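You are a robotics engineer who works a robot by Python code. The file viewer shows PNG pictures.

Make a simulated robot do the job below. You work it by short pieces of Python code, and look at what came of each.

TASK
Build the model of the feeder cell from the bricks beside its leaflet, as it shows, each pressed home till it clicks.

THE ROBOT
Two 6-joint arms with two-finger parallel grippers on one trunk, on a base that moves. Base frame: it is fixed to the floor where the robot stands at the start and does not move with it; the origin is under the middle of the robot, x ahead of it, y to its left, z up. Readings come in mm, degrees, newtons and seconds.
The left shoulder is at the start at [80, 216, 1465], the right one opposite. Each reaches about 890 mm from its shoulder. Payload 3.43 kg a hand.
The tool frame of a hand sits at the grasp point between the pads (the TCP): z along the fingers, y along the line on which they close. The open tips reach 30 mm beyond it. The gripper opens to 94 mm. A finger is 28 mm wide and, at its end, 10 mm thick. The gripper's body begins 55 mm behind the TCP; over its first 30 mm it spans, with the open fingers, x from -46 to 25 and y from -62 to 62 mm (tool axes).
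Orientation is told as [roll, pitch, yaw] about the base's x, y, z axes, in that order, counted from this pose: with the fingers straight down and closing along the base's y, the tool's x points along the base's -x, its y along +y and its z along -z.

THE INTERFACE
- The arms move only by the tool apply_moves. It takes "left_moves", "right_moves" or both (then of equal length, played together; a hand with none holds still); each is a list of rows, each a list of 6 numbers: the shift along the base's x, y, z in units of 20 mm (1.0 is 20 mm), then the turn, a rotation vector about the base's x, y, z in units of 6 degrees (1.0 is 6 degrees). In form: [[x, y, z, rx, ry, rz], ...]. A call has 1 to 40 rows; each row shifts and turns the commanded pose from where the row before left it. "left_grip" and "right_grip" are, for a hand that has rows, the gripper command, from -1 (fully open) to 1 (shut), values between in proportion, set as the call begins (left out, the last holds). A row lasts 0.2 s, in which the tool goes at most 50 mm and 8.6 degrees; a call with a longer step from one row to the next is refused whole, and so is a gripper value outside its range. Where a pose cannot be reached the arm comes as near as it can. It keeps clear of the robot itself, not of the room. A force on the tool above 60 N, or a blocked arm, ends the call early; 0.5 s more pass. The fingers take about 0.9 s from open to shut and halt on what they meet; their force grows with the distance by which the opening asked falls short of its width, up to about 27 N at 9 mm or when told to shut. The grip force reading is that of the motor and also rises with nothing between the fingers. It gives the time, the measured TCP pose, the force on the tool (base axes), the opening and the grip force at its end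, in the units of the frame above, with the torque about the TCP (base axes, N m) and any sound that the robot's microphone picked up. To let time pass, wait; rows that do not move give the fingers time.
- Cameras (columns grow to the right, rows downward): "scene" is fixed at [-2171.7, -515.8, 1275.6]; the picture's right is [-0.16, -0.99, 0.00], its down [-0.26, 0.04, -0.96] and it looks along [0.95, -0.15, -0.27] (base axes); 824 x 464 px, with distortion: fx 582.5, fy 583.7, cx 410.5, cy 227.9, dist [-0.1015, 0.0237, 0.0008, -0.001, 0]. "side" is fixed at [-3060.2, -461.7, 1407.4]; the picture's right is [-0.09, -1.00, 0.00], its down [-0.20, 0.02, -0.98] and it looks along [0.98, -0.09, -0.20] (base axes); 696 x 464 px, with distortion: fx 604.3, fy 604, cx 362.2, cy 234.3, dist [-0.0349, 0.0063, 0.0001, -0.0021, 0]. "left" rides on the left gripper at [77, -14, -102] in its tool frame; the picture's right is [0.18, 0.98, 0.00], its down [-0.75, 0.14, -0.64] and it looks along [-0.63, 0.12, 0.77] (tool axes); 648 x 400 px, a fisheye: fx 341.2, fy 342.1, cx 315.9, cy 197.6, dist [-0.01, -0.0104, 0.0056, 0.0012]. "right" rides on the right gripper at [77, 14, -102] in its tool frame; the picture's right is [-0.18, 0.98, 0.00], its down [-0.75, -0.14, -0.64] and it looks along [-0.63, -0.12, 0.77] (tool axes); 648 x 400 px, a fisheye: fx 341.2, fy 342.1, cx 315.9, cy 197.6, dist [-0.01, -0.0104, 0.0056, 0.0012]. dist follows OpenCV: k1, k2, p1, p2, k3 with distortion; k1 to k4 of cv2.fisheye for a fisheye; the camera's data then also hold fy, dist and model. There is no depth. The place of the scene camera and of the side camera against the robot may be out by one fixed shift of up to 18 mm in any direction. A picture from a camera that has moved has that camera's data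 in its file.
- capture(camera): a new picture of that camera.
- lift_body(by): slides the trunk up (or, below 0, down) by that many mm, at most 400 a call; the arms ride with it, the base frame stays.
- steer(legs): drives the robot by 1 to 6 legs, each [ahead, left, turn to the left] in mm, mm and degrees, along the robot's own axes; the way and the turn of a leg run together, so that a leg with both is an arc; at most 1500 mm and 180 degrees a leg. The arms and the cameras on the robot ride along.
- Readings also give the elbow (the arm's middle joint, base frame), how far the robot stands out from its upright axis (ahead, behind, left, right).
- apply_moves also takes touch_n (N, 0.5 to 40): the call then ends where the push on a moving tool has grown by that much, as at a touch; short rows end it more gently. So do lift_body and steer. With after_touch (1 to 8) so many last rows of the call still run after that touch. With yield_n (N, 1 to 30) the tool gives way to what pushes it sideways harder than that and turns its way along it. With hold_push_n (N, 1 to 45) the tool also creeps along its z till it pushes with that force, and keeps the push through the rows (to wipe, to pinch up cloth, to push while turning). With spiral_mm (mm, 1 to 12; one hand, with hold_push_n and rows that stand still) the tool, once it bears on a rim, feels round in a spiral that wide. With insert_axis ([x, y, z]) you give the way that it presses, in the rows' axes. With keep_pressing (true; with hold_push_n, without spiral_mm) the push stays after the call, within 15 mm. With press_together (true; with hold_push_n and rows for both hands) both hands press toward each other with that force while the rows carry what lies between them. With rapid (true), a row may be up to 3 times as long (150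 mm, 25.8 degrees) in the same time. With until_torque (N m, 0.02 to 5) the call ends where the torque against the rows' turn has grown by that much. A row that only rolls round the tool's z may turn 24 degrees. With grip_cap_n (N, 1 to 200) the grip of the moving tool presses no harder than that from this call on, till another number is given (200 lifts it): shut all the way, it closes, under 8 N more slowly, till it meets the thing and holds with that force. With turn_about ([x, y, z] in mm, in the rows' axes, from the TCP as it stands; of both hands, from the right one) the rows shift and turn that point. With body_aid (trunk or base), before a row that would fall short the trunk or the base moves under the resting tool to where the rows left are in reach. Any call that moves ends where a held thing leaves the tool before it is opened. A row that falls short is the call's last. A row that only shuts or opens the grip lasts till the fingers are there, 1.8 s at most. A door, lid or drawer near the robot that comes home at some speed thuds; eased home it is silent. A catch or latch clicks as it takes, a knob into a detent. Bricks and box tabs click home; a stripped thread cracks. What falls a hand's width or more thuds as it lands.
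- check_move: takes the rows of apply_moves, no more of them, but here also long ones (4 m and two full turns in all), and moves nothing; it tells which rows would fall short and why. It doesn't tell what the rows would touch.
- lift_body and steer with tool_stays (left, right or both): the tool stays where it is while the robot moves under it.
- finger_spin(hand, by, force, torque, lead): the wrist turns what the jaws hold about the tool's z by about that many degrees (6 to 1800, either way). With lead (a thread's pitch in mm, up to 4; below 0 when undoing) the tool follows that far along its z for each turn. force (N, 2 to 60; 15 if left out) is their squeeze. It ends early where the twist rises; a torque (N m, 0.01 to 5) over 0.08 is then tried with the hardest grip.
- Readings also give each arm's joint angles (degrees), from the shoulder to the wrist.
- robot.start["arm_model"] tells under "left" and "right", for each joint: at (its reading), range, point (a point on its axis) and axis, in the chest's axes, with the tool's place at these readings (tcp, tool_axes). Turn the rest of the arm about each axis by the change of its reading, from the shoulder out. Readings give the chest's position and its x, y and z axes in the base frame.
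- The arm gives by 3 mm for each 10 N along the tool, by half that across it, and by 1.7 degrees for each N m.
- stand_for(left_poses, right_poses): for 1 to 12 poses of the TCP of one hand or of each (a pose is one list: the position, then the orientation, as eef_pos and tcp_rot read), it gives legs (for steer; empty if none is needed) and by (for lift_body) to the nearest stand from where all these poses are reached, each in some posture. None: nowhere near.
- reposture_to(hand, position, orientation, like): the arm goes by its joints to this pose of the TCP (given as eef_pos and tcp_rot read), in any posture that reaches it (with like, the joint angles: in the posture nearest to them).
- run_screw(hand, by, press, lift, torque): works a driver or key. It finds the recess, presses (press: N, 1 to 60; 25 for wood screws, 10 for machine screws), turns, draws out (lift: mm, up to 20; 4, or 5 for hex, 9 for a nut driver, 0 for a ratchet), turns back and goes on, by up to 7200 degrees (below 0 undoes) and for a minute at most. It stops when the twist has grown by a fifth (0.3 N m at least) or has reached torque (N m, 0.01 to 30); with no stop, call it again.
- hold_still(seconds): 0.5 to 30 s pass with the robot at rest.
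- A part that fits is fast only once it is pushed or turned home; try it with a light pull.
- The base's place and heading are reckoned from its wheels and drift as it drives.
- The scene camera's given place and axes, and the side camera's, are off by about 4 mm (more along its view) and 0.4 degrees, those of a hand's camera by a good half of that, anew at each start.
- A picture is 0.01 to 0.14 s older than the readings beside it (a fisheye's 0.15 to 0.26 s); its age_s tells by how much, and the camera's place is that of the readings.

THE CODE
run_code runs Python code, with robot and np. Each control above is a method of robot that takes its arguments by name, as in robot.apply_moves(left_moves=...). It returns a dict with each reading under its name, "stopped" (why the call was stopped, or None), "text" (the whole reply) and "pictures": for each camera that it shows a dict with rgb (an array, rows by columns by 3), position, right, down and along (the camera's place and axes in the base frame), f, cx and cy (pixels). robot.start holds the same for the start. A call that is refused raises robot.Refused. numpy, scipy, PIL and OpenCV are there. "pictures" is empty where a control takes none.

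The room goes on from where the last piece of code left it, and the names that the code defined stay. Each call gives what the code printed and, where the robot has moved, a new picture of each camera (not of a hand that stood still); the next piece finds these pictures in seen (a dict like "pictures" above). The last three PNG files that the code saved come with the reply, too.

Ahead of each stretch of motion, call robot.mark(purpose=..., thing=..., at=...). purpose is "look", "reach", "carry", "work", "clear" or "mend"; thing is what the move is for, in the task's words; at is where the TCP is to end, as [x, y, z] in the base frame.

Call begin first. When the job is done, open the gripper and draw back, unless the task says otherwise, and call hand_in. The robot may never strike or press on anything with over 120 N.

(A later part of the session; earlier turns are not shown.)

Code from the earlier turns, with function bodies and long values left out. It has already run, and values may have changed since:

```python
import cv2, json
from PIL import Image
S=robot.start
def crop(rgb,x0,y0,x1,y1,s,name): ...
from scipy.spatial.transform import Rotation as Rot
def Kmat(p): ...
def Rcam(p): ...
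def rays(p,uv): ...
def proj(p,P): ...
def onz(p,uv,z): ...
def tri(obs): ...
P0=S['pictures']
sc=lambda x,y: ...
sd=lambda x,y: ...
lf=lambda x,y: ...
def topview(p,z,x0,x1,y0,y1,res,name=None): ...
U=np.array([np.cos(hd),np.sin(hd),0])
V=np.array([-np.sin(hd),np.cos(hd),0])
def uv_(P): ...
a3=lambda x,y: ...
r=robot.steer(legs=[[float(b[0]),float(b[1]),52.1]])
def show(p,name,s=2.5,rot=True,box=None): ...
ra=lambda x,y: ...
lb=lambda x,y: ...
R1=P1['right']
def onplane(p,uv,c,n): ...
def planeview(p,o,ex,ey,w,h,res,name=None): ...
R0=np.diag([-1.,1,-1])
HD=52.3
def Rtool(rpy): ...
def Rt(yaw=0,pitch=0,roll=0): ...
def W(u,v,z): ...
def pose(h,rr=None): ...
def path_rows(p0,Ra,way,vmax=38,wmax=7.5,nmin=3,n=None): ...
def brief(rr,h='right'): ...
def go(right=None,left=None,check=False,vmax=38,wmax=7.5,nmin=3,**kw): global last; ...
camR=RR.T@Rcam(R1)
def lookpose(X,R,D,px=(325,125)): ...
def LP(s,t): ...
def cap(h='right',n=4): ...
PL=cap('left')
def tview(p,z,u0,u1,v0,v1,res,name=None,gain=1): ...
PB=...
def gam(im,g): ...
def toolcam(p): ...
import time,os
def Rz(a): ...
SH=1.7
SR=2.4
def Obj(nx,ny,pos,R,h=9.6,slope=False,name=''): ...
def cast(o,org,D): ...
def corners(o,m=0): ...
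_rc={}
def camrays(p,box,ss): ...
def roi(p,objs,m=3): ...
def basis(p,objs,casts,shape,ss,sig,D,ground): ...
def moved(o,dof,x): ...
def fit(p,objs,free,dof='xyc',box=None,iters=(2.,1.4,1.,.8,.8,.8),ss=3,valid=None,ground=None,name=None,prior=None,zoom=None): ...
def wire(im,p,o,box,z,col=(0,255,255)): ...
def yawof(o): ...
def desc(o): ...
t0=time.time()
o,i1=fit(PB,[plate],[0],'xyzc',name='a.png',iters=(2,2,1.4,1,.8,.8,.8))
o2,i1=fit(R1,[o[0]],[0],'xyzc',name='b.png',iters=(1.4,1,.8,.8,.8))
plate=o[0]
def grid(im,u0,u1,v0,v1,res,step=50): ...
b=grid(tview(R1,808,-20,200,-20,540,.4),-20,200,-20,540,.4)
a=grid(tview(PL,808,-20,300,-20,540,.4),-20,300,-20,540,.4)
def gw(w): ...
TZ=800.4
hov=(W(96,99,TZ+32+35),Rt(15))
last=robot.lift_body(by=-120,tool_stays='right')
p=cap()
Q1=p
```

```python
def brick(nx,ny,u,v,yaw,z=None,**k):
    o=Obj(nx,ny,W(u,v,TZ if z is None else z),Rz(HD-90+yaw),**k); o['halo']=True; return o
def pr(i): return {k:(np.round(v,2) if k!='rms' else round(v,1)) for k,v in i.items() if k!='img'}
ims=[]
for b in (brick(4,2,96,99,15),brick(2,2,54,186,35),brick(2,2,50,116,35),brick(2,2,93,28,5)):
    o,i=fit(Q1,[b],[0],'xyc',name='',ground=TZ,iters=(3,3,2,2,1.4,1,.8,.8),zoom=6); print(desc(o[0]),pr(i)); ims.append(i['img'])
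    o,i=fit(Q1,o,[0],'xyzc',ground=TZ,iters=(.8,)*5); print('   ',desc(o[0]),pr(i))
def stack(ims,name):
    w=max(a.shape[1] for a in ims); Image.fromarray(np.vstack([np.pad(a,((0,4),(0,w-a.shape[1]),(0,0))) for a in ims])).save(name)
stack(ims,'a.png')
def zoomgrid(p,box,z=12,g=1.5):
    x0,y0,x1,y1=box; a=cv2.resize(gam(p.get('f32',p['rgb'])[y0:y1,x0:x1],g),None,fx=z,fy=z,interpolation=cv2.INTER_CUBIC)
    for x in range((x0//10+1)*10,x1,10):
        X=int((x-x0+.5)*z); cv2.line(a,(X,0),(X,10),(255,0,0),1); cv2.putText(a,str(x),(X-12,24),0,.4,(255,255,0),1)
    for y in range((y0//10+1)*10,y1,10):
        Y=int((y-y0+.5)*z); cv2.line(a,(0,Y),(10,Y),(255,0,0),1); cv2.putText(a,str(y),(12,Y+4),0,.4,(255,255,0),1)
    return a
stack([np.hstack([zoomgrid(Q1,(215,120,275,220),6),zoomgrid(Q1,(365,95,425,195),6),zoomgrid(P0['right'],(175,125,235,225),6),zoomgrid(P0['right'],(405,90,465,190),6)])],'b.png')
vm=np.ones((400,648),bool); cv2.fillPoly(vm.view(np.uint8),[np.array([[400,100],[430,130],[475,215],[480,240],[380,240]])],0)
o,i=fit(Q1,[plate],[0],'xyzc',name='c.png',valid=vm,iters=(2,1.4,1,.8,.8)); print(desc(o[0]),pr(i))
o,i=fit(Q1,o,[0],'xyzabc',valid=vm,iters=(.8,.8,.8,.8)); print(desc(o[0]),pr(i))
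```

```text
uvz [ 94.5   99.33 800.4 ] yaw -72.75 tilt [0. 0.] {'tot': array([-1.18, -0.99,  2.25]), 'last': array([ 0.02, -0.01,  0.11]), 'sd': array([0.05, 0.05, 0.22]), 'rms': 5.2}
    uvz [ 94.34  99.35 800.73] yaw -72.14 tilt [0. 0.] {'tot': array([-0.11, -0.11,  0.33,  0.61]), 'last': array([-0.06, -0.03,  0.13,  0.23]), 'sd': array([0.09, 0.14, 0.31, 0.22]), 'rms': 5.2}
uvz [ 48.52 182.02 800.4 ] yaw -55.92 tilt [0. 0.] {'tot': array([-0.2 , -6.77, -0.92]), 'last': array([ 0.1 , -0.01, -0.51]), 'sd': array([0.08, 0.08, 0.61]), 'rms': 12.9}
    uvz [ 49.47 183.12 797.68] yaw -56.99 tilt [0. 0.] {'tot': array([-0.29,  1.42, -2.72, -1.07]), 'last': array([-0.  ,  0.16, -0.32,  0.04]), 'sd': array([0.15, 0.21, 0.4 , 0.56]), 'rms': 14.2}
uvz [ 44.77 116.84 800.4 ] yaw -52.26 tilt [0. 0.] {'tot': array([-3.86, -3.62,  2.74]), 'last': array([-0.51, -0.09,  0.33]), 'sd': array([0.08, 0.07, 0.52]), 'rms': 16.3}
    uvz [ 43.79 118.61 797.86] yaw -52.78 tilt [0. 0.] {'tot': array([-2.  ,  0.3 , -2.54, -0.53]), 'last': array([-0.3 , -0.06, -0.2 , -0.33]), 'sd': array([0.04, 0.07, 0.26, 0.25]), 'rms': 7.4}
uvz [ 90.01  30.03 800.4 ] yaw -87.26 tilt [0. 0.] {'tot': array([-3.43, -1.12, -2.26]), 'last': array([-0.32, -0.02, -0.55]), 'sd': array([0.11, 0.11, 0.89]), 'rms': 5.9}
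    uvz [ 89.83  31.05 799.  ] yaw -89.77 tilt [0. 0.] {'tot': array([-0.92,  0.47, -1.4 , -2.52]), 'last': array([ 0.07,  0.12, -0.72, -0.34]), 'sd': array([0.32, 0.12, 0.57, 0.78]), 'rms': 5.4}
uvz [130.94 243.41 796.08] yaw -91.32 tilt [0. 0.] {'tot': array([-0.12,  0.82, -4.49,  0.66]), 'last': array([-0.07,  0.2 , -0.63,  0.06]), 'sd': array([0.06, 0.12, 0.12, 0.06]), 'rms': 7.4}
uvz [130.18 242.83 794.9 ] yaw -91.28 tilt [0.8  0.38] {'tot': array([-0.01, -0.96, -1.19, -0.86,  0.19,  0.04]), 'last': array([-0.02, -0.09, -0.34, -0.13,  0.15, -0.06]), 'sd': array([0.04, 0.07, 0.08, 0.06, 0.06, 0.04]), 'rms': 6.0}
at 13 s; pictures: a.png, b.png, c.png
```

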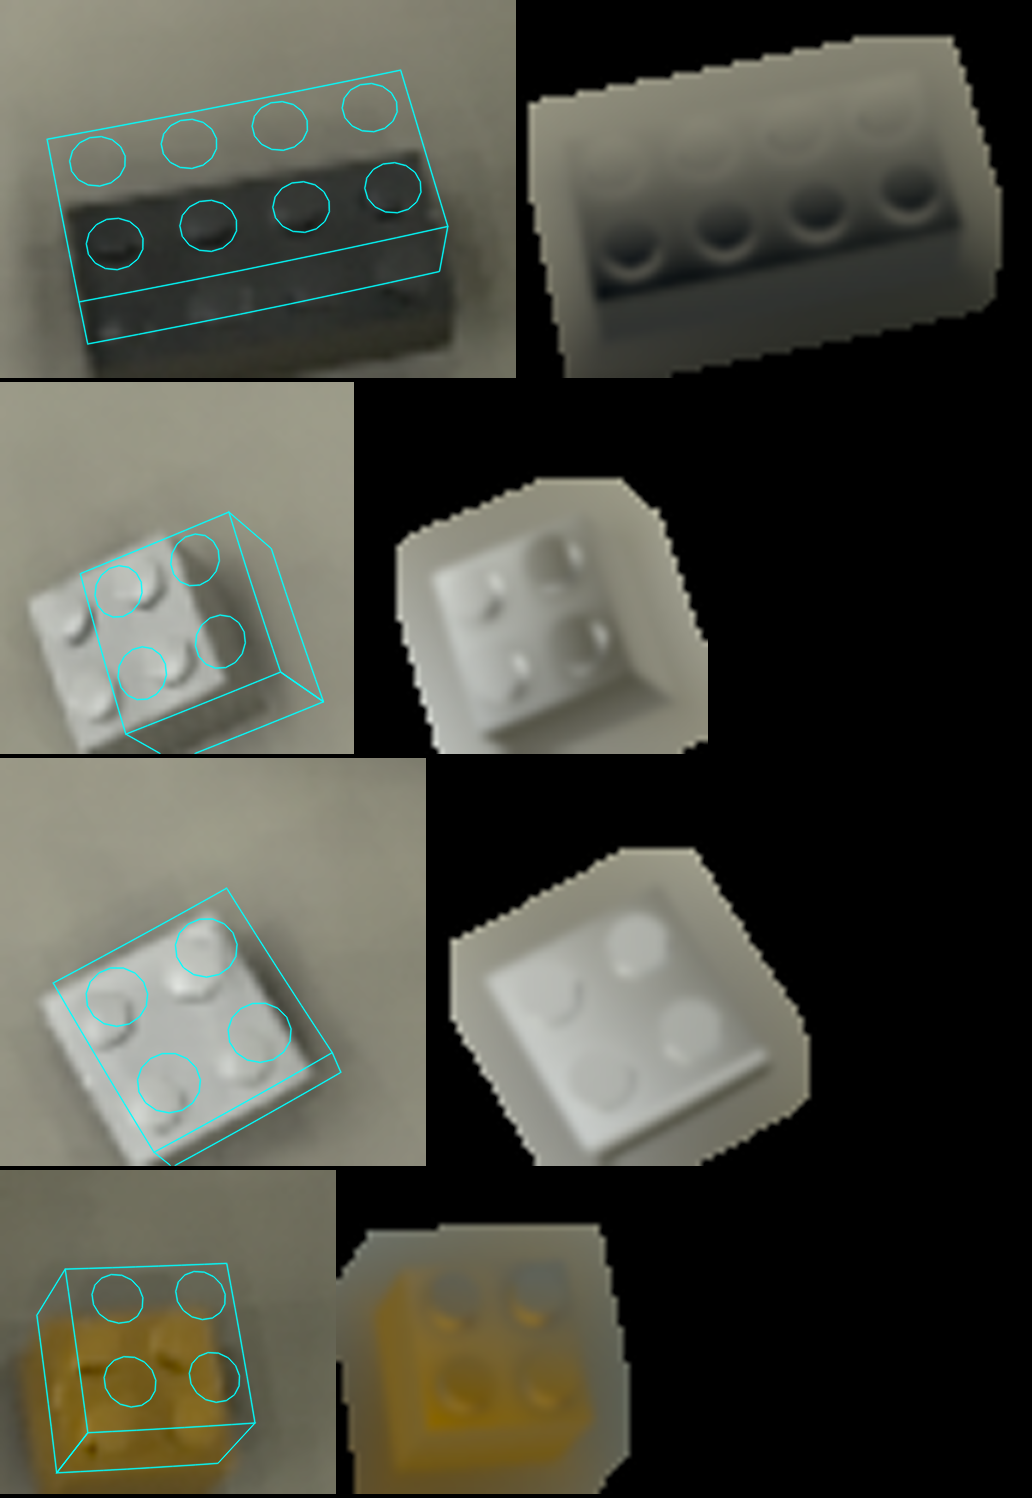

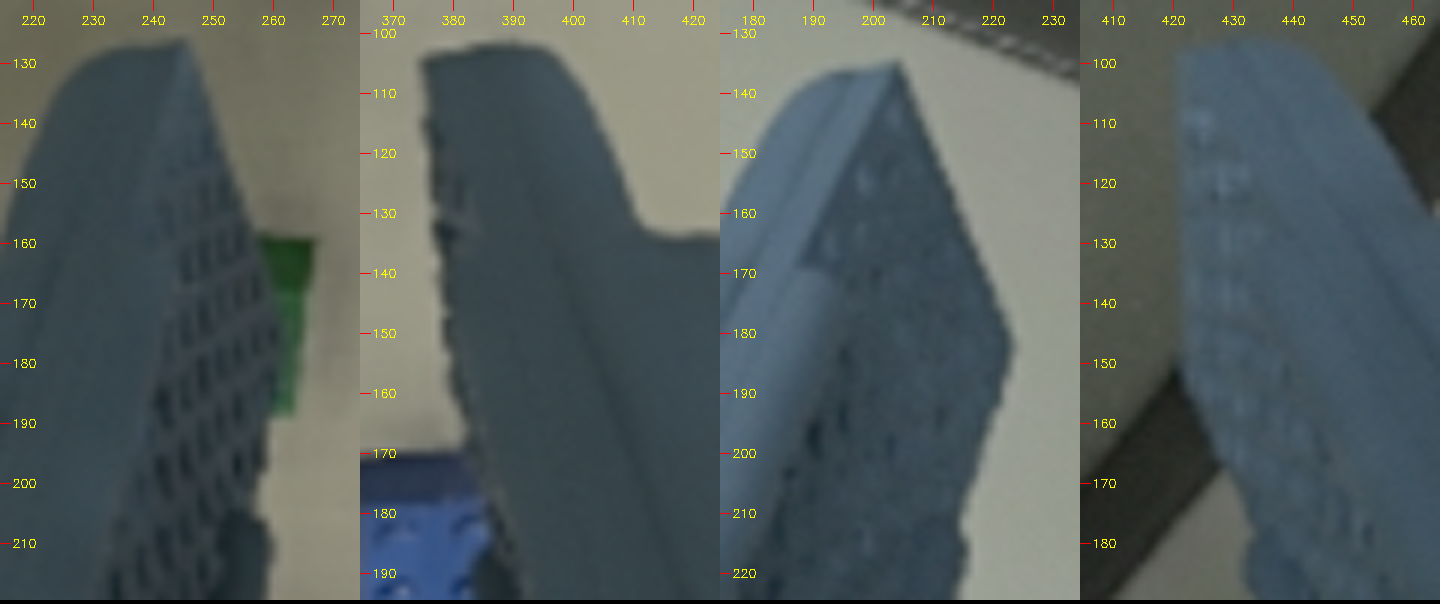

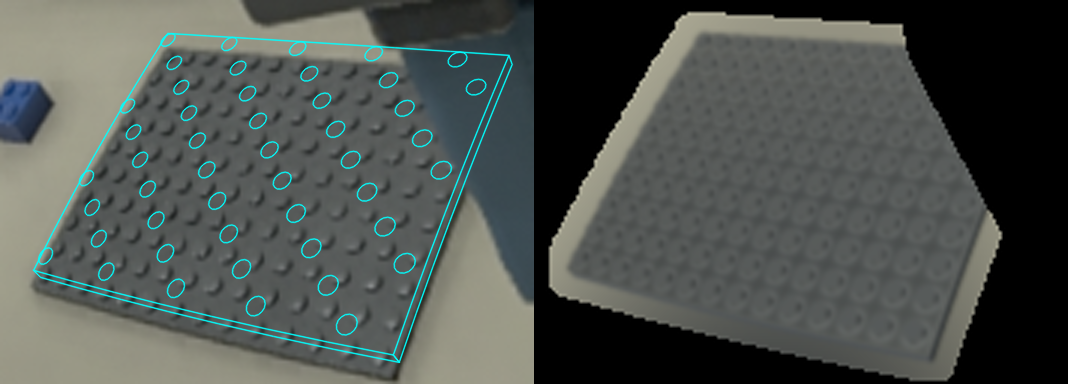

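```python
def coarse(p,o,rng=10,step=1.5,yaws=(-12,-6,0,6,12),valid=None):
    box=roi(p,[o],rng+6); x0,y0,x1,y1=box
    img=p.get('f32',p['rgb'].astype(np.float32))[y0:y1,x0:x1]; img=np.sqrt(img).reshape(-1,3)
    ok=np.ones(len(img),bool) if valid is None else valid[y0:y1,x0:x1].ravel()
    bgc=np.median(img[ok],0); e0=np.minimum(((img-bgc)**2).sum(1),40)*ok
    def score(q):
        uv=proj(p,corners(q))-[x0,y0]; m=np.zeros((y1-y0,x1-x0),np.uint8)
        cv2.fillConvexPoly(m,cv2.convexHull(np.round(uv*8).astype(np.int32)),1,8,3); cv2.fillConvexPoly(m,np.round(uv[4:]*8).astype(np.int32),2,8,3)
        m=m.ravel()*ok; s=0
        for k in(1,2):
            I=np.flatnonzero(m==k)
            if len(I): a=img[I]; s+=e0[I].sum()-1.5*np.minimum(((a-a.mean(0))**2).sum(1),40).sum()-.3*len(I)
        return s
    best=(-1e18,None)
    for dx in np.arange(-rng,rng+.01,step):
        for dy in np.arange(-rng,rng+.01,step):
            s=score(moved(o,'xyc',(dx,dy,0)))
            if s>best[0]: best=(s,(dx,dy,0))
    for st,ys in((step*.7,yaws),(step*.35,(-3,0,3))):
        b=best[1]
        for dx in(-st,0,st):
            for dy in(-st,0,st):
                for dc in ys:
                    x=(b[0]+dx,b[1]+dy,b[2]+dc); s=score(moved(o,'xyc',x))
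                    if s>best[0]: best=(s,x)
    return moved(o,'xyc',best[1])
def yawof(o): return (np.degrees(np.arctan2(o['R'][1,0],o['R'][0,0]))-HD+90+180)%360-180
ims=[];BB=[]
for b in (brick(4,2,90,99,15),brick(2,2,48,186,35),brick(2,2,44,116,35),brick(2,2,88,28,5)):
    b=coarse(Q1,b)
    o,i=fit(Q1,[b],[0],'xyc',ground=TZ,iters=(1.4,1,.8),zoom=6); print(desc(o[0]),pr(i))
    o,i=fit(Q1,o,[0],'xyzc',name='',ground=TZ,iters=(.8,)*8,zoom=6); print('   ',desc(o[0]),pr(i)); ims.append(i['img']); BB.append(o[0])
stack(ims,'a.png')
pl=moved(plate,'xy',(-6*U)[:2])
o,i=fit(Q1,[pl],[0],'xyzc',name='c.png',valid=vm,iters=(2,2,1.4,1,.8,.8)); print(desc(o[0]),pr(i))
o,i=fit(Q1,o,[0],'xyzabc',valid=vm,iters=(.8,.8,.8,.8),name='c.png'); print(desc(o[0]),pr(i)); plQ1=o[0]
for SR in (1.8,2.,2.2,2.4):
    out=[]
    for SH in (1.2,1.5,1.8,2.1):
        out.append((round(fit(Q1,[BB[1]],[0],'xy',iters=(.8,.8),ground=TZ)[1]['rms'],2),round(fit(Q1,[plQ1],[0],'x',valid=vm,iters=(.8,))[1]['rms'],2)))
    print(SR,out)
```

```text
uvz [ 87.3   97.28 800.4 ] yaw 14.69 tilt [0. 0.] {'tot': array([-0.27,  0.29, -0.31]), 'last': array([0.02, 0.07, 0.02]), 'sd': array([0.03, 0.02, 0.11]), 'rms': 3.1}
    uvz [ 89.27  97.79 796.4 ] yaw 14.70 tilt [0. 0.] {'tot': array([ 0.81,  1.87, -4.  ,  0.01]), 'last': array([-0.01, -0.01,  0.01,  0.  ]), 'sd': array([0.04, 0.07, 0.16, 0.08]), 'rms': 2.6}
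uvz [ 45.6  186.87 800.4 ] yaw 38.30 tilt [0. 0.] {'tot': array([-0.18, -0.37,  0.3 ]), 'last': array([-0.  ,  0.02,  0.02]), 'sd': array([0.02, 0.02, 0.16]), 'rms': 4.9}
    uvz [ 45.59 186.86 800.41] yaw 38.34 tilt [0. 0.] {'tot': array([ 0.  , -0.01,  0.01,  0.05]), 'last': array([ 0.01, -0.02,  0.02,  0.03]), 'sd': array([0.06, 0.08, 0.15, 0.16]), 'rms': 4.9}
uvz [ 42.91 118.07 800.4 ] yaw 36.74 tilt [0. 0.] {'tot': array([ 0.19, -0.09, -1.26]), 'last': array([ 0.06, -0.04, -0.12]), 'sd': array([0.02, 0.02, 0.16]), 'rms': 5.9}
    uvz [ 43.19 118.28 798.94] yaw 36.70 tilt [0. 0.] {'tot': array([ 0.  ,  0.35, -1.46, -0.03]), 'last': array([-0.  ,  0.01, -0.05, -0.01]), 'sd': array([0.02, 0.04, 0.13, 0.15]), 'rms': 5.8}
uvz [ 85.68  32.37 800.4 ] yaw 3.51 tilt [0. 0.] {'tot': array([ 1.15,  0.33, -1.49]), 'last': array([ 0.13,  0.06, -0.33]), 'sd': array([0.05, 0.05, 0.38]), 'rms': 3.2}
    uvz [ 87.66  30.66 796.01] yaw 3.42 tilt [0. 0.] {'tot': array([ 2.57,  0.52, -4.39, -0.09]), 'last': array([ 0.41,  0.08, -0.72,  0.01]), 'sd': array([0.23, 0.06, 0.39, 0.36]), 'rms': 3.1}
uvz [123.79 242.2  798.23] yaw -1.46 tilt [0. 0.] {'tot': array([ 0.13, -0.82, -2.35,  0.52]), 'last': array([ 0.18, -0.22, -0.05, -0.02]), 'sd': array([0.03, 0.06, 0.06, 0.03]), 'rms': 5.5}
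uvz [124.12 240.78 797.71] yaw -1.93 tilt [0.01 0.89] {'tot': array([ 1.32, -0.61, -0.52, -0.55, -0.7 , -0.47]), 'last': array([ 0.39, -0.15, -0.05, -0.22, -0.26, -0.15]), 'sd': array([0.03, 0.07, 0.07, 0.04, 0.04, 0.03]), 'rms': 4.7}
1.8 [(5.32, 4.38), (5.35, 4.46), (5.38, 4.57), (5.49, 4.72)]
2.0 [(5.13, 4.32), (5.16, 4.4), (5.14, 4.51), (5.17, 4.67)]
2.2 [(4.93, 4.25), (4.88, 4.32), (4.91, 4.44), (4.95, 4.59)]
2.4 [(4.94, 4.18), (4.87, 4.23), (4.89, 4.35), (4.87, 4.49)]
at 13 s; pictures: a.png, c.png
```

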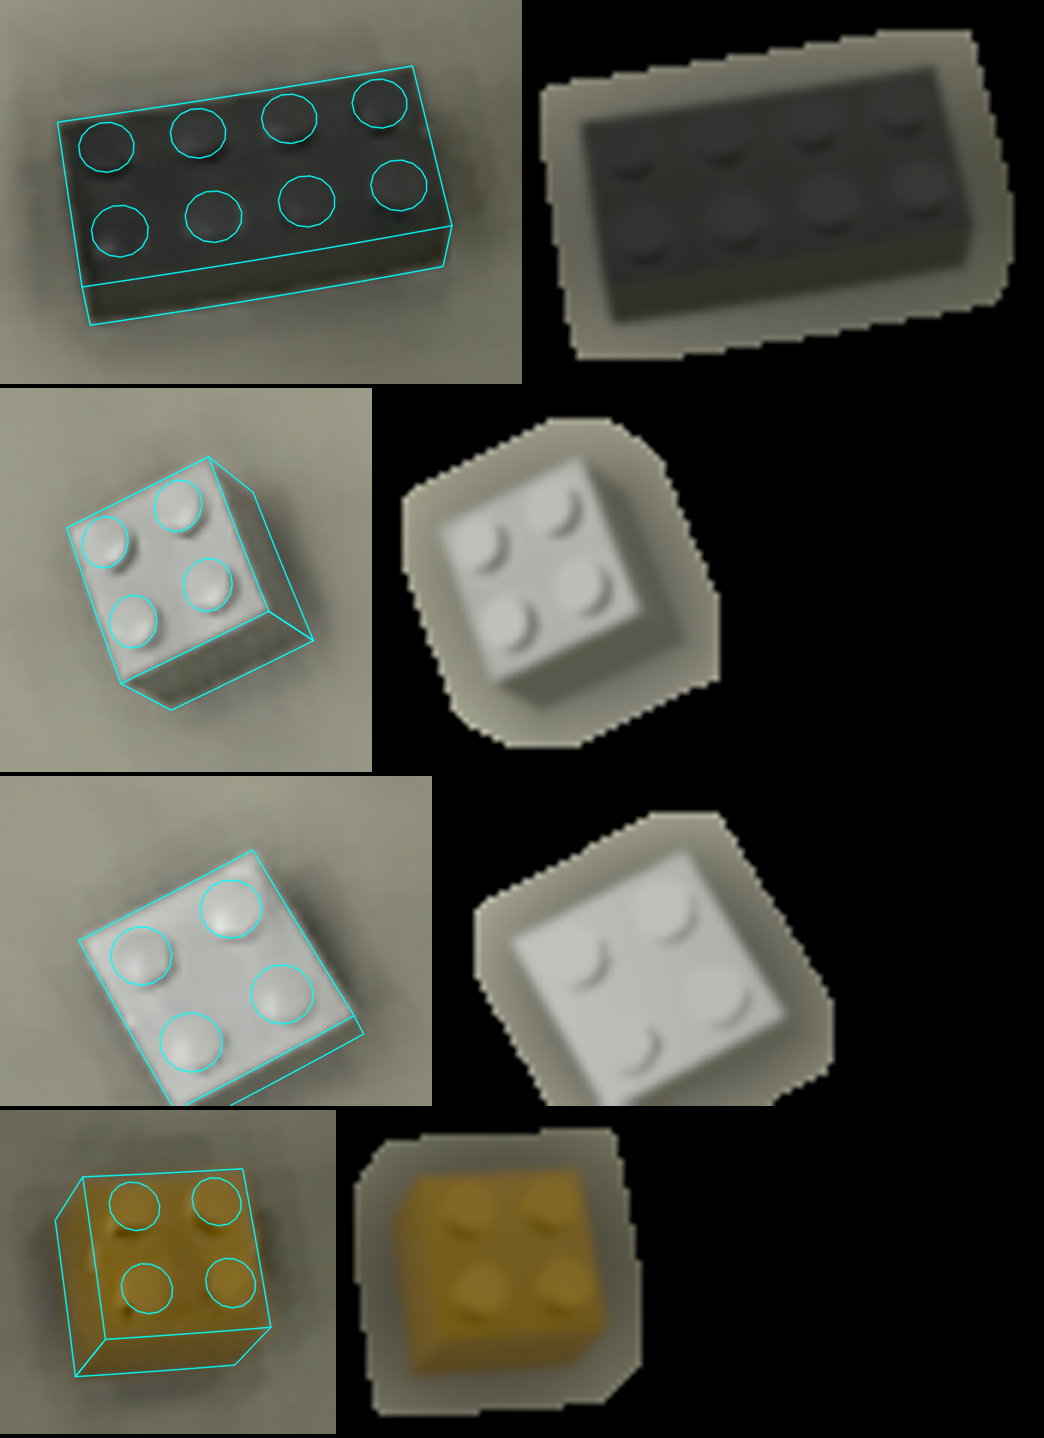

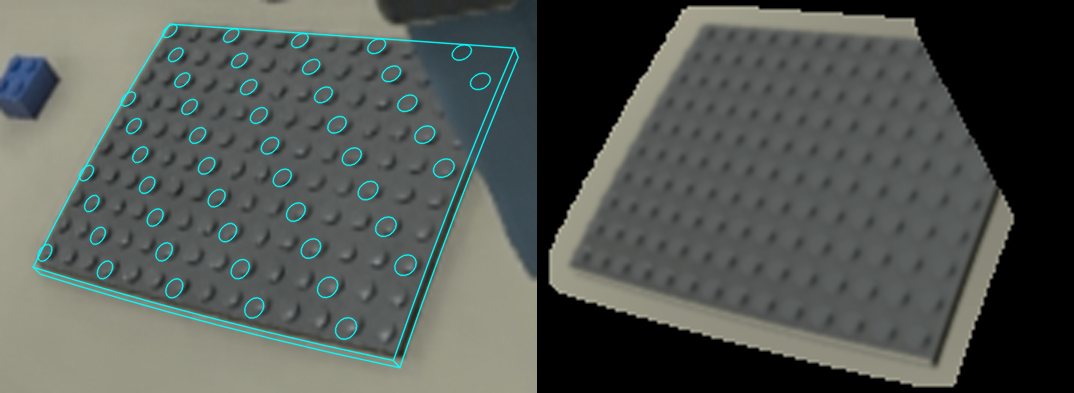

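```python
SR,SH=2.35,1.7
GAM=2.2
def lin(p): return (255*(p.get('f32',p['rgb'].astype(np.float32))/255)**GAM).astype(np.float32)
def moved(o,dof,x,org=None):
    o=dict(o); dp=np.zeros(3); dr=np.zeros(3)
    for k,v in zip(dof,x):
        if k in'xyz': dp['xyz'.index(k)]+=v
        elif k=='r': d=o['pos']-org; dp+=v*d/np.linalg.norm(d)
        else: dr['abc'.index(k)]=v
    o['pos']=o['pos']+dp; o['R']=Rot.from_rotvec(np.radians(dr)).as_matrix()@o['R']; return o
SIG=.8
def fit(p,objs,free,dof='xyc',box=None,iters=(1.4,1.,0,0,0),ss=3,valid=None,ground=None,name=None,prior=None,zoom=None,near_px=11):
    objs=list(objs); box=box or roi(p,[objs[i] for i in free],4); x0,y0,x1,y1=box; shape=(y1-y0,x1-x0)
    D=camrays(p,box,ss); org=p['position']; img0=lin(p)
    casts=[cast(o,org,D) for o in objs]; tot=np.zeros(len(dof))
    def mv(x):
        o0=objs[free[0]]; n0=moved(o0,dof,x,org); dR=n0['R']@o0['R'].T; new=list(objs); cs=list(casts)
        for i in free:
            o=dict(objs[i]); o['pos']=n0['pos']+dR@(o['pos']-o0['pos']); o['R']=dR@o['R']; new[i]=o; cs[i]=cast(o,org,D)
        return new,cs
    size=max(objs[free[0]]['nx'],objs[free[0]]['ny'])*4; dist=np.linalg.norm(objs[free[0]]['pos']-org)
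    for sig in iters:
        sig=max(sig,SIG); ex_=np.sqrt(max(sig**2-SIG**2,0))
        img=(cv2.GaussianBlur(img0,(0,0),ex_) if ex_>.1 else img0)[y0:y1,x0:x1]
        lum=cv2.GaussianBlur(img.mean(2),(0,0),2).ravel(); img=img.reshape(-1,3)
        gsc=(GAM*(np.maximum(lum,1)/255)**(1-1/GAM))   # linear units per grey level
        Bm,cov=basis(p,objs,casts,shape,ss,sig,D,ground)
        w0=np.ones(shape,np.float32) if valid is None else valid[y0:y1,x0:x1].astype(np.float32)
        for o,c in zip(objs,cov):
            if o.get('mask'): w0=w0*(cv2.dilate(c,np.ones((3,3)))<.05)
        near=cv2.dilate(sum(cov[i] for i in free),np.ones((near_px,near_px)))>.05
        w0=(w0*near).ravel(); I=np.flatnonzero(w0>0); Bfull=Bm; Bm=Bm[I]/gsc[I,None]; im=img[I]/gsc[I,None]; w=np.ones(len(I))
        for _ in range(3):
            Bw=Bm*w[:,None]; G=np.linalg.inv(Bw.T@Bm+1e-3*np.eye(Bm.shape[1])); coef=G@(Bw.T@im)
            res=im-Bm@coef; e=np.linalg.norm(res,axis=1); s=max(np.median(e)*3,6); w=1/(1+(e/s)**2)
        Bw=Bm*w[:,None]; G=np.linalg.inv(Bw.T@Bm+1e-3*np.eye(Bm.shape[1])); J=[]
        for k in range(len(dof)):
            st=np.zeros(len(dof)); st[k]={'r':.35*dist/size,'a':np.degrees(.7/size),'b':np.degrees(.7/size),'c':np.degrees(.35/size)}.get(dof[k],.25)
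            Ms=[basis(p,*mv(sg*st),shape,ss,sig,D,ground)[0][I]@coef for sg in(1,-1)]
            j=(Ms[0]-Ms[1])/(2*st[k])/gsc[I,None]; j=j-Bm@(G@(Bw.T@j)); J.append(j.ravel())
        J=np.array(J).T; w3=np.repeat(w,3); Hs=J.T@(J*w3[:,None]); g=J.T@(w3*res.ravel()); s2=(w3*res.ravel()**2).sum()/w3.sum()*12
        if prior is not None:
            pw=s2/np.array(prior,float)**2; Hs=Hs+np.diag(pw); g=g-pw*tot
        dx=np.linalg.solve(Hs+1e-6*np.eye(len(dof)),g)*1.25; tot+=dx
        objs,casts=mv(dx)
    sd=np.sqrt(np.diag(np.linalg.inv(Hs+1e-6*np.eye(len(dof))))*s2)
    info=dict(tot=tot,last=dx,sd=sd,rms=float(np.sqrt(s2/12)))
    if name is not None:
        z=zoom or max(2,min(8,int(600/shape[1])))
        up=lambda a:cv2.resize(gam(a,1.4*GAM),None,fx=z,fy=z,interpolation=cv2.INTER_CUBIC)
        A_=up(img0[y0:y1,x0:x1]); M_=up(((Bfull@coef)*(w0[:,None]>0)).reshape(*shape,3)); O_=A_.copy()
        for i in free: wire(O_,p,objs[i],box,z)
        info['img']=np.hstack([O_[::-1,::-1],M_[::-1,::-1]])
        if name: Image.fromarray(info['img']).save(name)
    return objs,info
def pr(i): return {k:np.round(v,2) for k,v in i.items() if k!='img'}
for GAM in (1.,2.2):
  for SIG in (.55,.8):
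    print(GAM,SIG)
    for b in BB:
        o,i=fit(Q1,[b],[0],'xyrc',ground=TZ,iters=(0,)*5); print('   ',desc(o[0]),i['rms'].__round__(2),i['last'])
GAM=2.2;SIG=.65
for h in (1.2,2.,3.2):
    q=dict(plQ1); q['pos']=q['pos']+[0,0,q['h']-h]; q['h']=h
    o,i=fit(Q1,[q],[0],'xyrabc',valid=vm,iters=(1,0,0,0,0,0),name=f'p{int(h)}.png',ss=2); print(h,desc(o[0]),pr(i))
```

```text
1.0 0.55
    uvz [ 89.54  97.84 795.81] yaw 14.70 tilt [0. 0.] 2.54 [-0.    0.    0.02  0.  ]
    uvz [ 45.93 188.   798.46] yaw 38.25 tilt [0. 0.] 4.66 [-0.01 -0.01  0.23 -0.01]
    uvz [ 43.25 118.33 798.58] yaw 36.75 tilt [0. 0.] 5.57 [ 0.    0.   -0.    0.01]
    uvz [ 88.42  29.98 794.17] yaw 3.33 tilt [0. 0.] 3.05 [-0.   -0.   -0.02 -0.04]
1.0 0.8
    uvz [ 89.43  97.83 796.03] yaw 14.68 tilt [0. 0.] 2.57 [-0.    0.    0.03 -0.01]
    uvz [ 45.85 187.75 798.86] yaw 38.34 tilt [0. 0.] 4.82 [-0.01  0.    0.06  0.  ]
    uvz [ 43.17 118.26 799.01] yaw 36.79 tilt [0. 0.] 5.78 [-0.   -0.   -0.02 -0.  ]
    uvz [ 88.47  29.92 794.03] yaw 3.43 tilt [0. 0.] 2.96 [-0.   -0.01  0.08  0.02]
2.2 0.55
    uvz [ 89.09  97.83 796.88] yaw 14.83 tilt [0. 0.] 2.24 [ 0.   -0.    0.    0.02]
    uvz [ 46.06 188.43 797.81] yaw 38.21 tilt [0. 0.] 4.47 [ 0.  0.  0. -0.]
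    uvz [ 43.46 118.53 797.33] yaw 36.74 tilt [0. 0.] 4.96 [ 0.   -0.   -0.03  0.02]
    uvz [ 88.18  30.3  795.03] yaw 3.29 tilt [0. 0.] 2.98 [ 0.   -0.    0.01  0.02]
2.2 0.8
    uvz [ 88.78  97.79 797.58] yaw 14.85 tilt [0. 0.] 2.26 [0. 0. 0. 0.]
    uvz [ 46.1  188.64 797.44] yaw 38.41 tilt [0. 0.] 4.76 [ 0.   -0.   -0.01  0.  ]
    uvz [ 43.49 118.57 797.14] yaw 36.81 tilt [0. 0.] 5.17 [-0.   -0.   -0.02 -0.01]
    uvz [ 88.32  30.2  794.71] yaw 3.25 tilt [0. 0.] 2.91 [-0.   -0.   -0.07  0.01]
1.2 uvz [125.11 240.48 799.36] yaw -1.72 tilt [0.55 0.63] {'tot': array([ 0.95,  0.23,  0.51, -0.27,  0.54,  0.2 ]), 'last': array([0.  , 0.  , 0.06, 0.  , 0.02, 0.  ]), 'sd': array([0.01, 0.01, 0.08, 0.03, 0.02, 0.01]), 'rms': np.float64(3.0)}
2.0 uvz [125.32 240.72 798.28] yaw -1.66 tilt [0.57 0.53] {'tot': array([ 0.97,  0.26,  0.93, -0.22,  0.63,  0.26]), 'last': array([0.01, 0.  , 0.15, 0.04, 0.02, 0.02]), 'sd': array([0.01, 0.01, 0.09, 0.03, 0.03, 0.02]), 'rms': np.float64(2.96)}
3.2 uvz [125.47 240.94 796.86] yaw -1.71 tilt [0.53 0.53] {'tot': array([ 0.95,  0.29,  1.24, -0.19,  0.6 ,  0.21]), 'last': array([0.02, 0.02, 0.4 , 0.05, 0.08, 0.05]), 'sd': array([0.01, 0.01, 0.09, 0.03, 0.03, 0.01]), 'rms': np.float64(2.88)}
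at 13 s; pictures: p1.png, p2.png, p3.png
```

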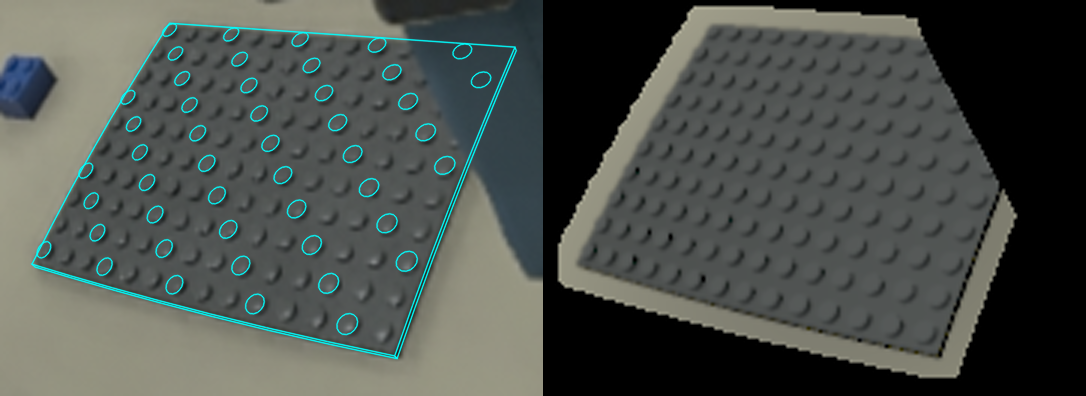

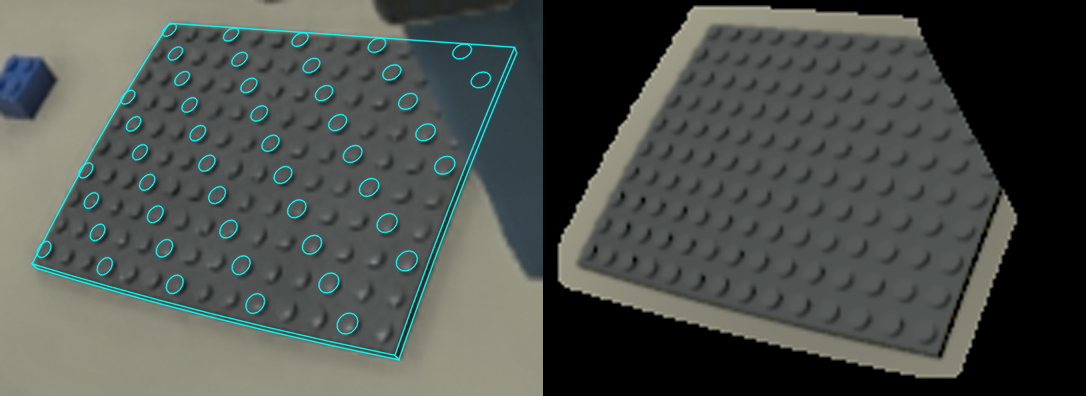

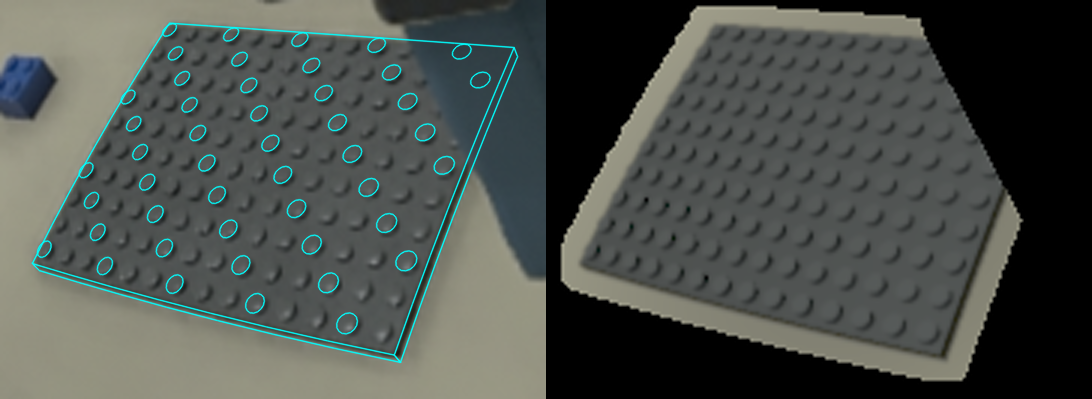

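```python
from scipy.optimize import least_squares
camT=np.array([77.,14,-102]); 
camR=Rot.from_matrix(np.mean([pose('right',rr)[1].T@Rcam(q) for rr,q in((S,P0['right']),(r,R1),(last,Q1))],0)).as_matrix()
def tcam(T,R): q=dict(Q1); q['position']=T; q['right'],q['down'],q['along']=R.T; return q
obs=[((1,-26.85),(245.7,126)),((1,26.85),(374.5,104.5)),((1,-47),(204.2,134.7)),((1,47),(420.5,98.5)),((-1,-47),(223.6,182.5)),((-1,-26.85),(261.5,176))]
def res(x,full=False):
    q=tcam(camT+x[:3],Rot.from_rotvec(np.radians(x[3:6])).as_matrix()@camR)
    e=[proj(q,[s*x[6],y+np.sign(y)*x[7],30])[0]-uv for (s,y),uv in obs]
    return np.r_[np.ravel(e)/.4,x[3:6]/.25,(x[6]-14)/.5,x[7]/.4]
so=least_squares(res,[0,0,0,0,0,0,14,0]); print(so.x,so.fun,np.sqrt(np.diag(np.linalg.inv(so.jac.T@so.jac))))
for p_,pl0 in((PB,plate),(R1,plate)):
    o,i=fit(p_,[pl0],[0],'xyrc',iters=(1.4,1,0,0,0,0),ss=2); print(desc(o[0]),pr(i))
    o,i=fit(p_,o,[0],'xyrabc',iters=(0,0,0,0),ss=2); print(desc(o[0]),pr(i))
print(last['robot x, y, heading'],last['chest position'],last['chest axes'],r['chest axes'])
```

```text
[-1.94  0.4   2.17 -0.    0.06 -0.18 13.68  0.94] [-0.32 -0.03 -0.91 -0.31 -0.69  0.31  0.42  0.36 -0.34 -0.3   1.93 -0.08 -0.01  0.25 -0.72 -0.64  2.35] [0.74 0.64 0.87 0.22 0.24 0.14 0.13 0.23]
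uvz [130.37 242.69 800.77] yaw -1.99 tilt [0. 0.] {'tot': array([ 0.04,  0.04, -0.22, -0.02]), 'last': array([-0.  , -0.  , -0.01, -0.  ]), 'sd': array([0.01, 0.02, 0.07, 0.02]), 'rms': np.float64(2.76)}
uvz [129.86 242.28 801.61] yaw -2.25 tilt [-0.34  0.55] {'tot': array([-0.21, -0.16, -1.01, -0.06, -0.64, -0.26]), 'last': array([-0.04, -0.04, -0.17,  0.  , -0.11, -0.04]), 'sd': array([0.02, 0.02, 0.11, 0.05, 0.05, 0.03]), 'rms': np.float64(2.74)}
uvz [131.79 241.75 801.15] yaw -2.06 tilt [0. 0.] {'tot': array([ 1.52,  0.76, -0.67, -0.08]), 'last': array([ 0.16,  0.12,  0.76, -0.02]), 'sd': array([0.02, 0.03, 0.22, 0.04]), 'rms': np.float64(4.6)}
uvz [131.68 241.18 801.86] yaw -2.15 tilt [-0.11  0.6 ] {'tot': array([ 0.17, -0.09, -0.82, -0.28, -0.54, -0.09]), 'last': array([ 0.02, -0.01, -0.11, -0.02, -0.04, -0.01]), 'sd': array([0.02, 0.02, 0.22, 0.07, 0.08, 0.04]), 'rms': np.float64(4.14)}
[498.8, -582.7, 51.8] [500.3, -583.3, 1344.7] [[0.6181, 0.7861, -0.0002], [-0.7861, 0.6181, 0.0001], [0.0002, 0.0001, 1.0]] [[0.6183, 0.7859, -0.0005], [-0.7859, 0.6183, 0.0009], [0.001, -0.0001, 1.0]]
at 13 s; pictures: none, as the robot has not moved
```

```python
dT=np.array([-1.9,.4,2.2]); GAM=2.2; SIG=.65
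def corr(p):
    if 'tp' in p: return p
    p=dict(p); p['tR']=Rcam(p)@camR.T; p['tp']=p['position']-p['tR']@camT; p['position']=p['position']+p['tR']@dT; return p
def look(n=3):
    p=corr(cap('right',n)); p['w']=last['right_gripper_width']; return p
def tyaw(R): return (np.degrees(np.arctan2(-R[1,0],-R[0,0]))-HD+180)%360-180
def fingers(p,w=None,m=1.2):
    w=w or p['w']; out=[]
    for s in(1,-1):
        for z0,z1,th in((30+m,2,11.5),(4,-56,19)):
            out.append(dict(nx=0,ny=0,hx=14+m+(1.5 if z1<0 else 0),hy=th/2+m/2,h=z0-z1,slope=False,mask=True,R=p['tR']@R0,pos=p['tp']+p['tR']@[0,s*(w/2+th/2),z0]))
    out.append(dict(nx=0,ny=0,hx=14,hy=66,h=60,slope=False,mask=True,R=p['tR']@R0,pos=p['tp']+p['tR']@[12,0,-52]))
    return out
def fmask(p,w=None):
    D=camrays(p,(0,0,648,400),1); m=np.zeros(len(D),bool)
    for f in fingers(p,w): m|=np.isfinite(cast(f,p['position'],D)[0])
    return ~m.reshape(400,648)
def rel(p,way,**kw):
    """move so that the tool, as placed in picture p, passes the way points"""
    global last
    a={k:kw.pop(k) for k in('vmax','wmax','nmin','n') if k in kw}
    rows=path_rows(p['tp'],p['tR'],way,**a)+kw.pop('extra',[])
    last=robot.apply_moves(right_moves=rows,**kw); brief(last); return last
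def intool(p,o): 
    R=p['tR'].T@o['R']; return p['tR'].T@(o['pos']-p['tp']), R
Q1c=corr(Q1); Q1c['w']=53.7
TZ=795.
m=fmask(Q1c); a=Q1c['rgb'].copy(); a[~m]=a[~m]//2+[100,0,0]; Image.fromarray(a).resize((1296,800)).save('a.png')
b=brick(4,2,91,98,14.8)
o,i=fit(Q1c,[b],[0],'xyrc',ground=TZ,valid=m); b=o[0]; print(desc(b),pr(i))
TIP=3.4
tgt=b['pos']+[0,0,30+TIP]; print(uv_(tgt),uv_(Q1c['tp']))
robot.mark(purpose='reach',thing='first black 2x4 brick',at=tgt.round().tolist())
rel(Q1c,[(tgt+[0,0,14],Rt(yawof(b))),(tgt,Rt(yawof(b)))],vmax=14,right_grip=gw(44))
p=look(); m=fmask(p)
o,i=fit(p,[coarse(p,b,4,1,valid=m)],[0],'xyrc',ground=TZ,valid=m,name='b.png'); b=o[0]; print(desc(b),pr(i),intool(p,b)[0],tyaw(p['tR']))
```

```text
uvz [ 90.76  98.71 794.84] yaw 14.84 tilt [0. 0.] {'tot': array([-0.76,  0.18,  0.18,  0.04]), 'last': array([ 0.01, -0.  , -0.02, -0.02]), 'sd': array([0.02, 0.02, 0.22, 0.08]), 'rms': np.float64(2.25)}
[[ 90.76  98.71 828.24]] [[ 94.97  98.6  867.13]]
right uvz [ 92.3   98.89 829.5 ] rpy 0.0 0.3 14.8 F [-1.6, -0.7, 5.3] M [0.08, 0.05, -0.02] w 43.6 0.1 stop None ["right joints allow a turn about the tool's z of: [210.0, -130.0]"]
uvz [ 91.61  99.69 800.09] yaw 14.38 tilt [0. 0.] {'tot': array([ 0.09,  0.82, -6.07,  2.54]), 'last': array([-0.02,  0.04,  0.19,  0.  ]), 'sd': array([0.03, 0.03, 0.25, 0.12]), 'rms': np.float64(2.88)} [ 0.48  1.74 29.51] 14.928264853908814
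at 14 s; pictures: scene, right, side, a.png, b.png
```

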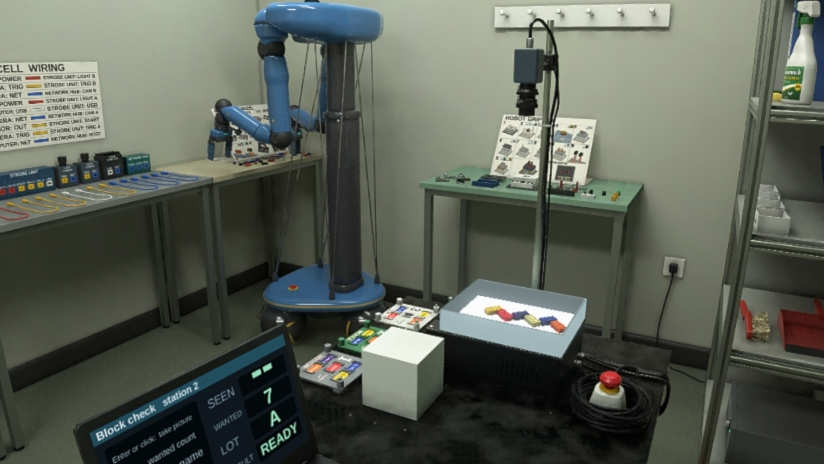

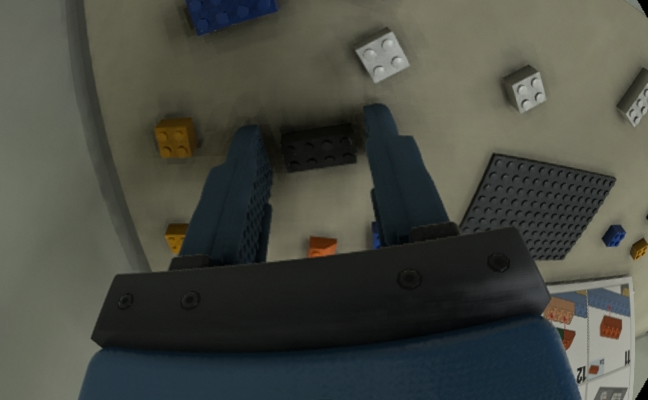

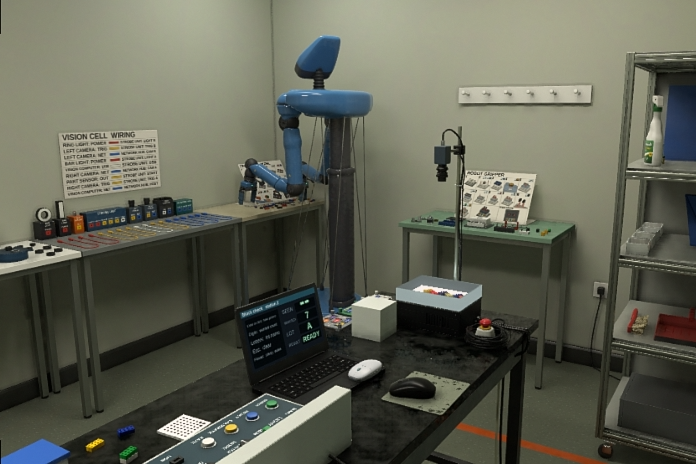

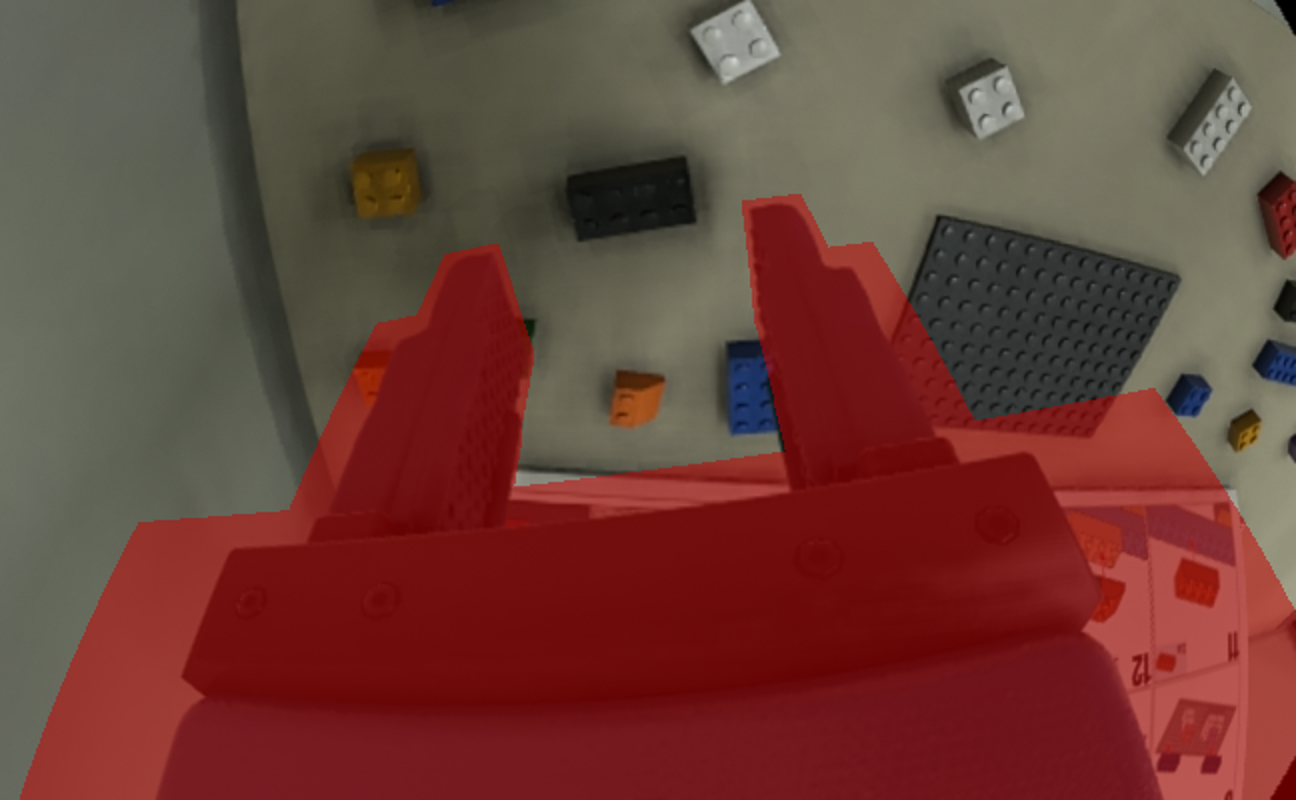

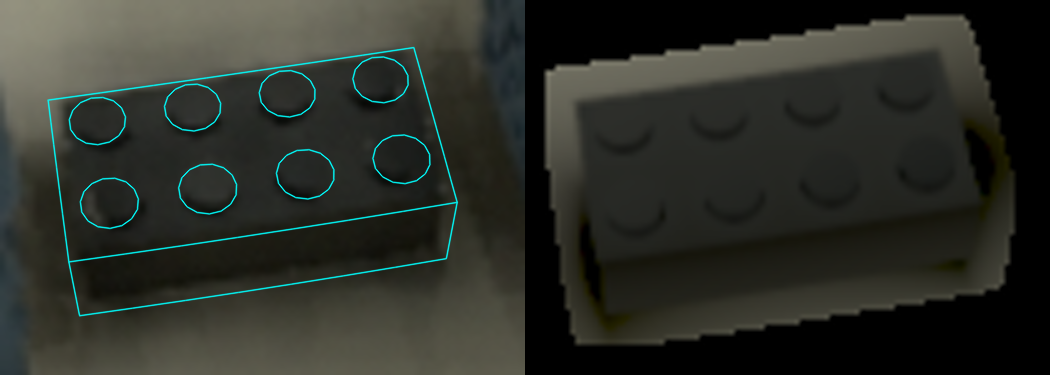

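```python
Q2=p
for k in range(3):
    c_=robot.capture(camera='right'); q=c_['pictures']['right']; print({k:v for k,v in c_.items() if k in('time','right_eef_pos')},q['age_s'],q['position'],np.abs(q['rgb']-Q2['f32']).mean())
print(c_['text'])
print(uv_(Q2['tp']),uv_(pose('right')[0]))
TZ=800.
m=fmask(Q2)
pl=dict(plate); pl['pos']=W(130,242.5,800)
o,i=fit(Q2,[pl],[0],'xyrc',valid=m,iters=(2,1.4,1,0,0,0),ss=2,name='a.png'); print(desc(o[0]),pr(i))
o,i=fit(Q2,o,[0],'xyrabc',valid=m,iters=(0,0,0,0),ss=2); print(desc(o[0]),pr(i))
for bb in BB[1:]:
    bb=dict(bb); bb['pos']=np.r_[bb['pos'][:2],800]
    o,i=fit(Q2,[coarse(Q2,bb,7,valid=m)],[0],'xyrc',ground=TZ,valid=m); print(desc(o[0]),pr(i))
    o,i=fit(Q1c,[coarse(Q1c,bb,7)],[0],'xyrc',ground=TZ); print('   Q1',desc(o[0]),pr(i))
```

```text
{} 0.236 [1036.1 -521.9  931.8] 2.273945
{} 0.236 [1036.1 -521.9  931.8] 5.457684
{} 0.236 [1036.1 -521.9  931.8] 5.5537057
taken
[[ 92.58  98.22 829.6 ]] [[ 92.3   98.89 829.5 ]]
uvz [131.38 242.58 796.65] yaw -1.58 tilt [0. 0.] {'tot': array([ 2.04, -3.53,  5.88,  0.39]), 'last': array([ 0.19, -0.11, -0.4 ,  0.  ]), 'sd': array([0.03, 0.05, 0.19, 0.03]), 'rms': np.float64(6.33)}
uvz [131.82 241.58 796.25] yaw -1.93 tilt [-0.89  0.66] {'tot': array([ 1.2 , -0.81,  0.7 ,  0.3 , -1.07, -0.34]), 'last': array([ 0.43, -0.41,  1.53,  0.31, -0.41, -0.08]), 'sd': array([0.04, 0.07, 0.3 , 0.09, 0.1 , 0.05]), 'rms': np.float64(5.42)}
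uvz [ 53.9  192.21 792.17] yaw 38.45 tilt [0. 0.] {'tot': array([-0.48, -0.3 ,  9.89,  0.11]), 'last': array([-0.  ,  0.  ,  0.05, -0.02]), 'sd': array([0.02, 0.01, 0.28, 0.12]), 'rms': np.float64(4.57)}
   Q1 uvz [ 47.84 189.51 795.29] yaw 38.31 tilt [0. 0.] {'tot': array([-0.14,  0.11,  5.47, -0.03]), 'last': array([-0.  ,  0.  ,  0.03,  0.03]), 'sd': array([0.02, 0.02, 0.37, 0.15]), 'rms': np.float64(4.67)}
uvz [ 50.66 121.09 793.27] yaw 36.60 tilt [0. 0.] {'tot': array([ 0.42, -0.08,  7.07, -3.1 ]), 'last': array([-0.  ,  0.  ,  0.  , -0.01]), 'sd': array([0.01, 0.01, 0.16, 0.09]), 'rms': np.float64(4.51)}
   Q1 uvz [ 45.23 119.46 794.96] yaw 36.78 tilt [0. 0.] {'tot': array([-0.04,  0.2 ,  5.16,  0.08]), 'last': array([ 0.  ,  0.  , -0.03, -0.04]), 'sd': array([0.02, 0.02, 0.29, 0.14]), 'rms': np.float64(4.98)}
uvz [ 93.02  34.21 795.31] yaw 2.37 tilt [0. 0.] {'tot': array([ 1.23,  0.03,  5.77, -4.04]), 'last': array([ 0.02, -0.01,  0.54,  0.04]), 'sd': array([0.03, 0.03, 0.45, 0.22]), 'rms': np.float64(3.06)}
   Q1 uvz [ 89.72  31.36 793.23] yaw 3.21 tilt [0. 0.] {'tot': array([ 1.66,  0.29,  7.69, -3.21]), 'last': array([0.02, 0.  , 0.26, 0.01]), 'sd': array([0.04, 0.04, 0.66, 0.29]), 'rms': np.float64(2.9)}
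at 14 s; pictures: a.png
```

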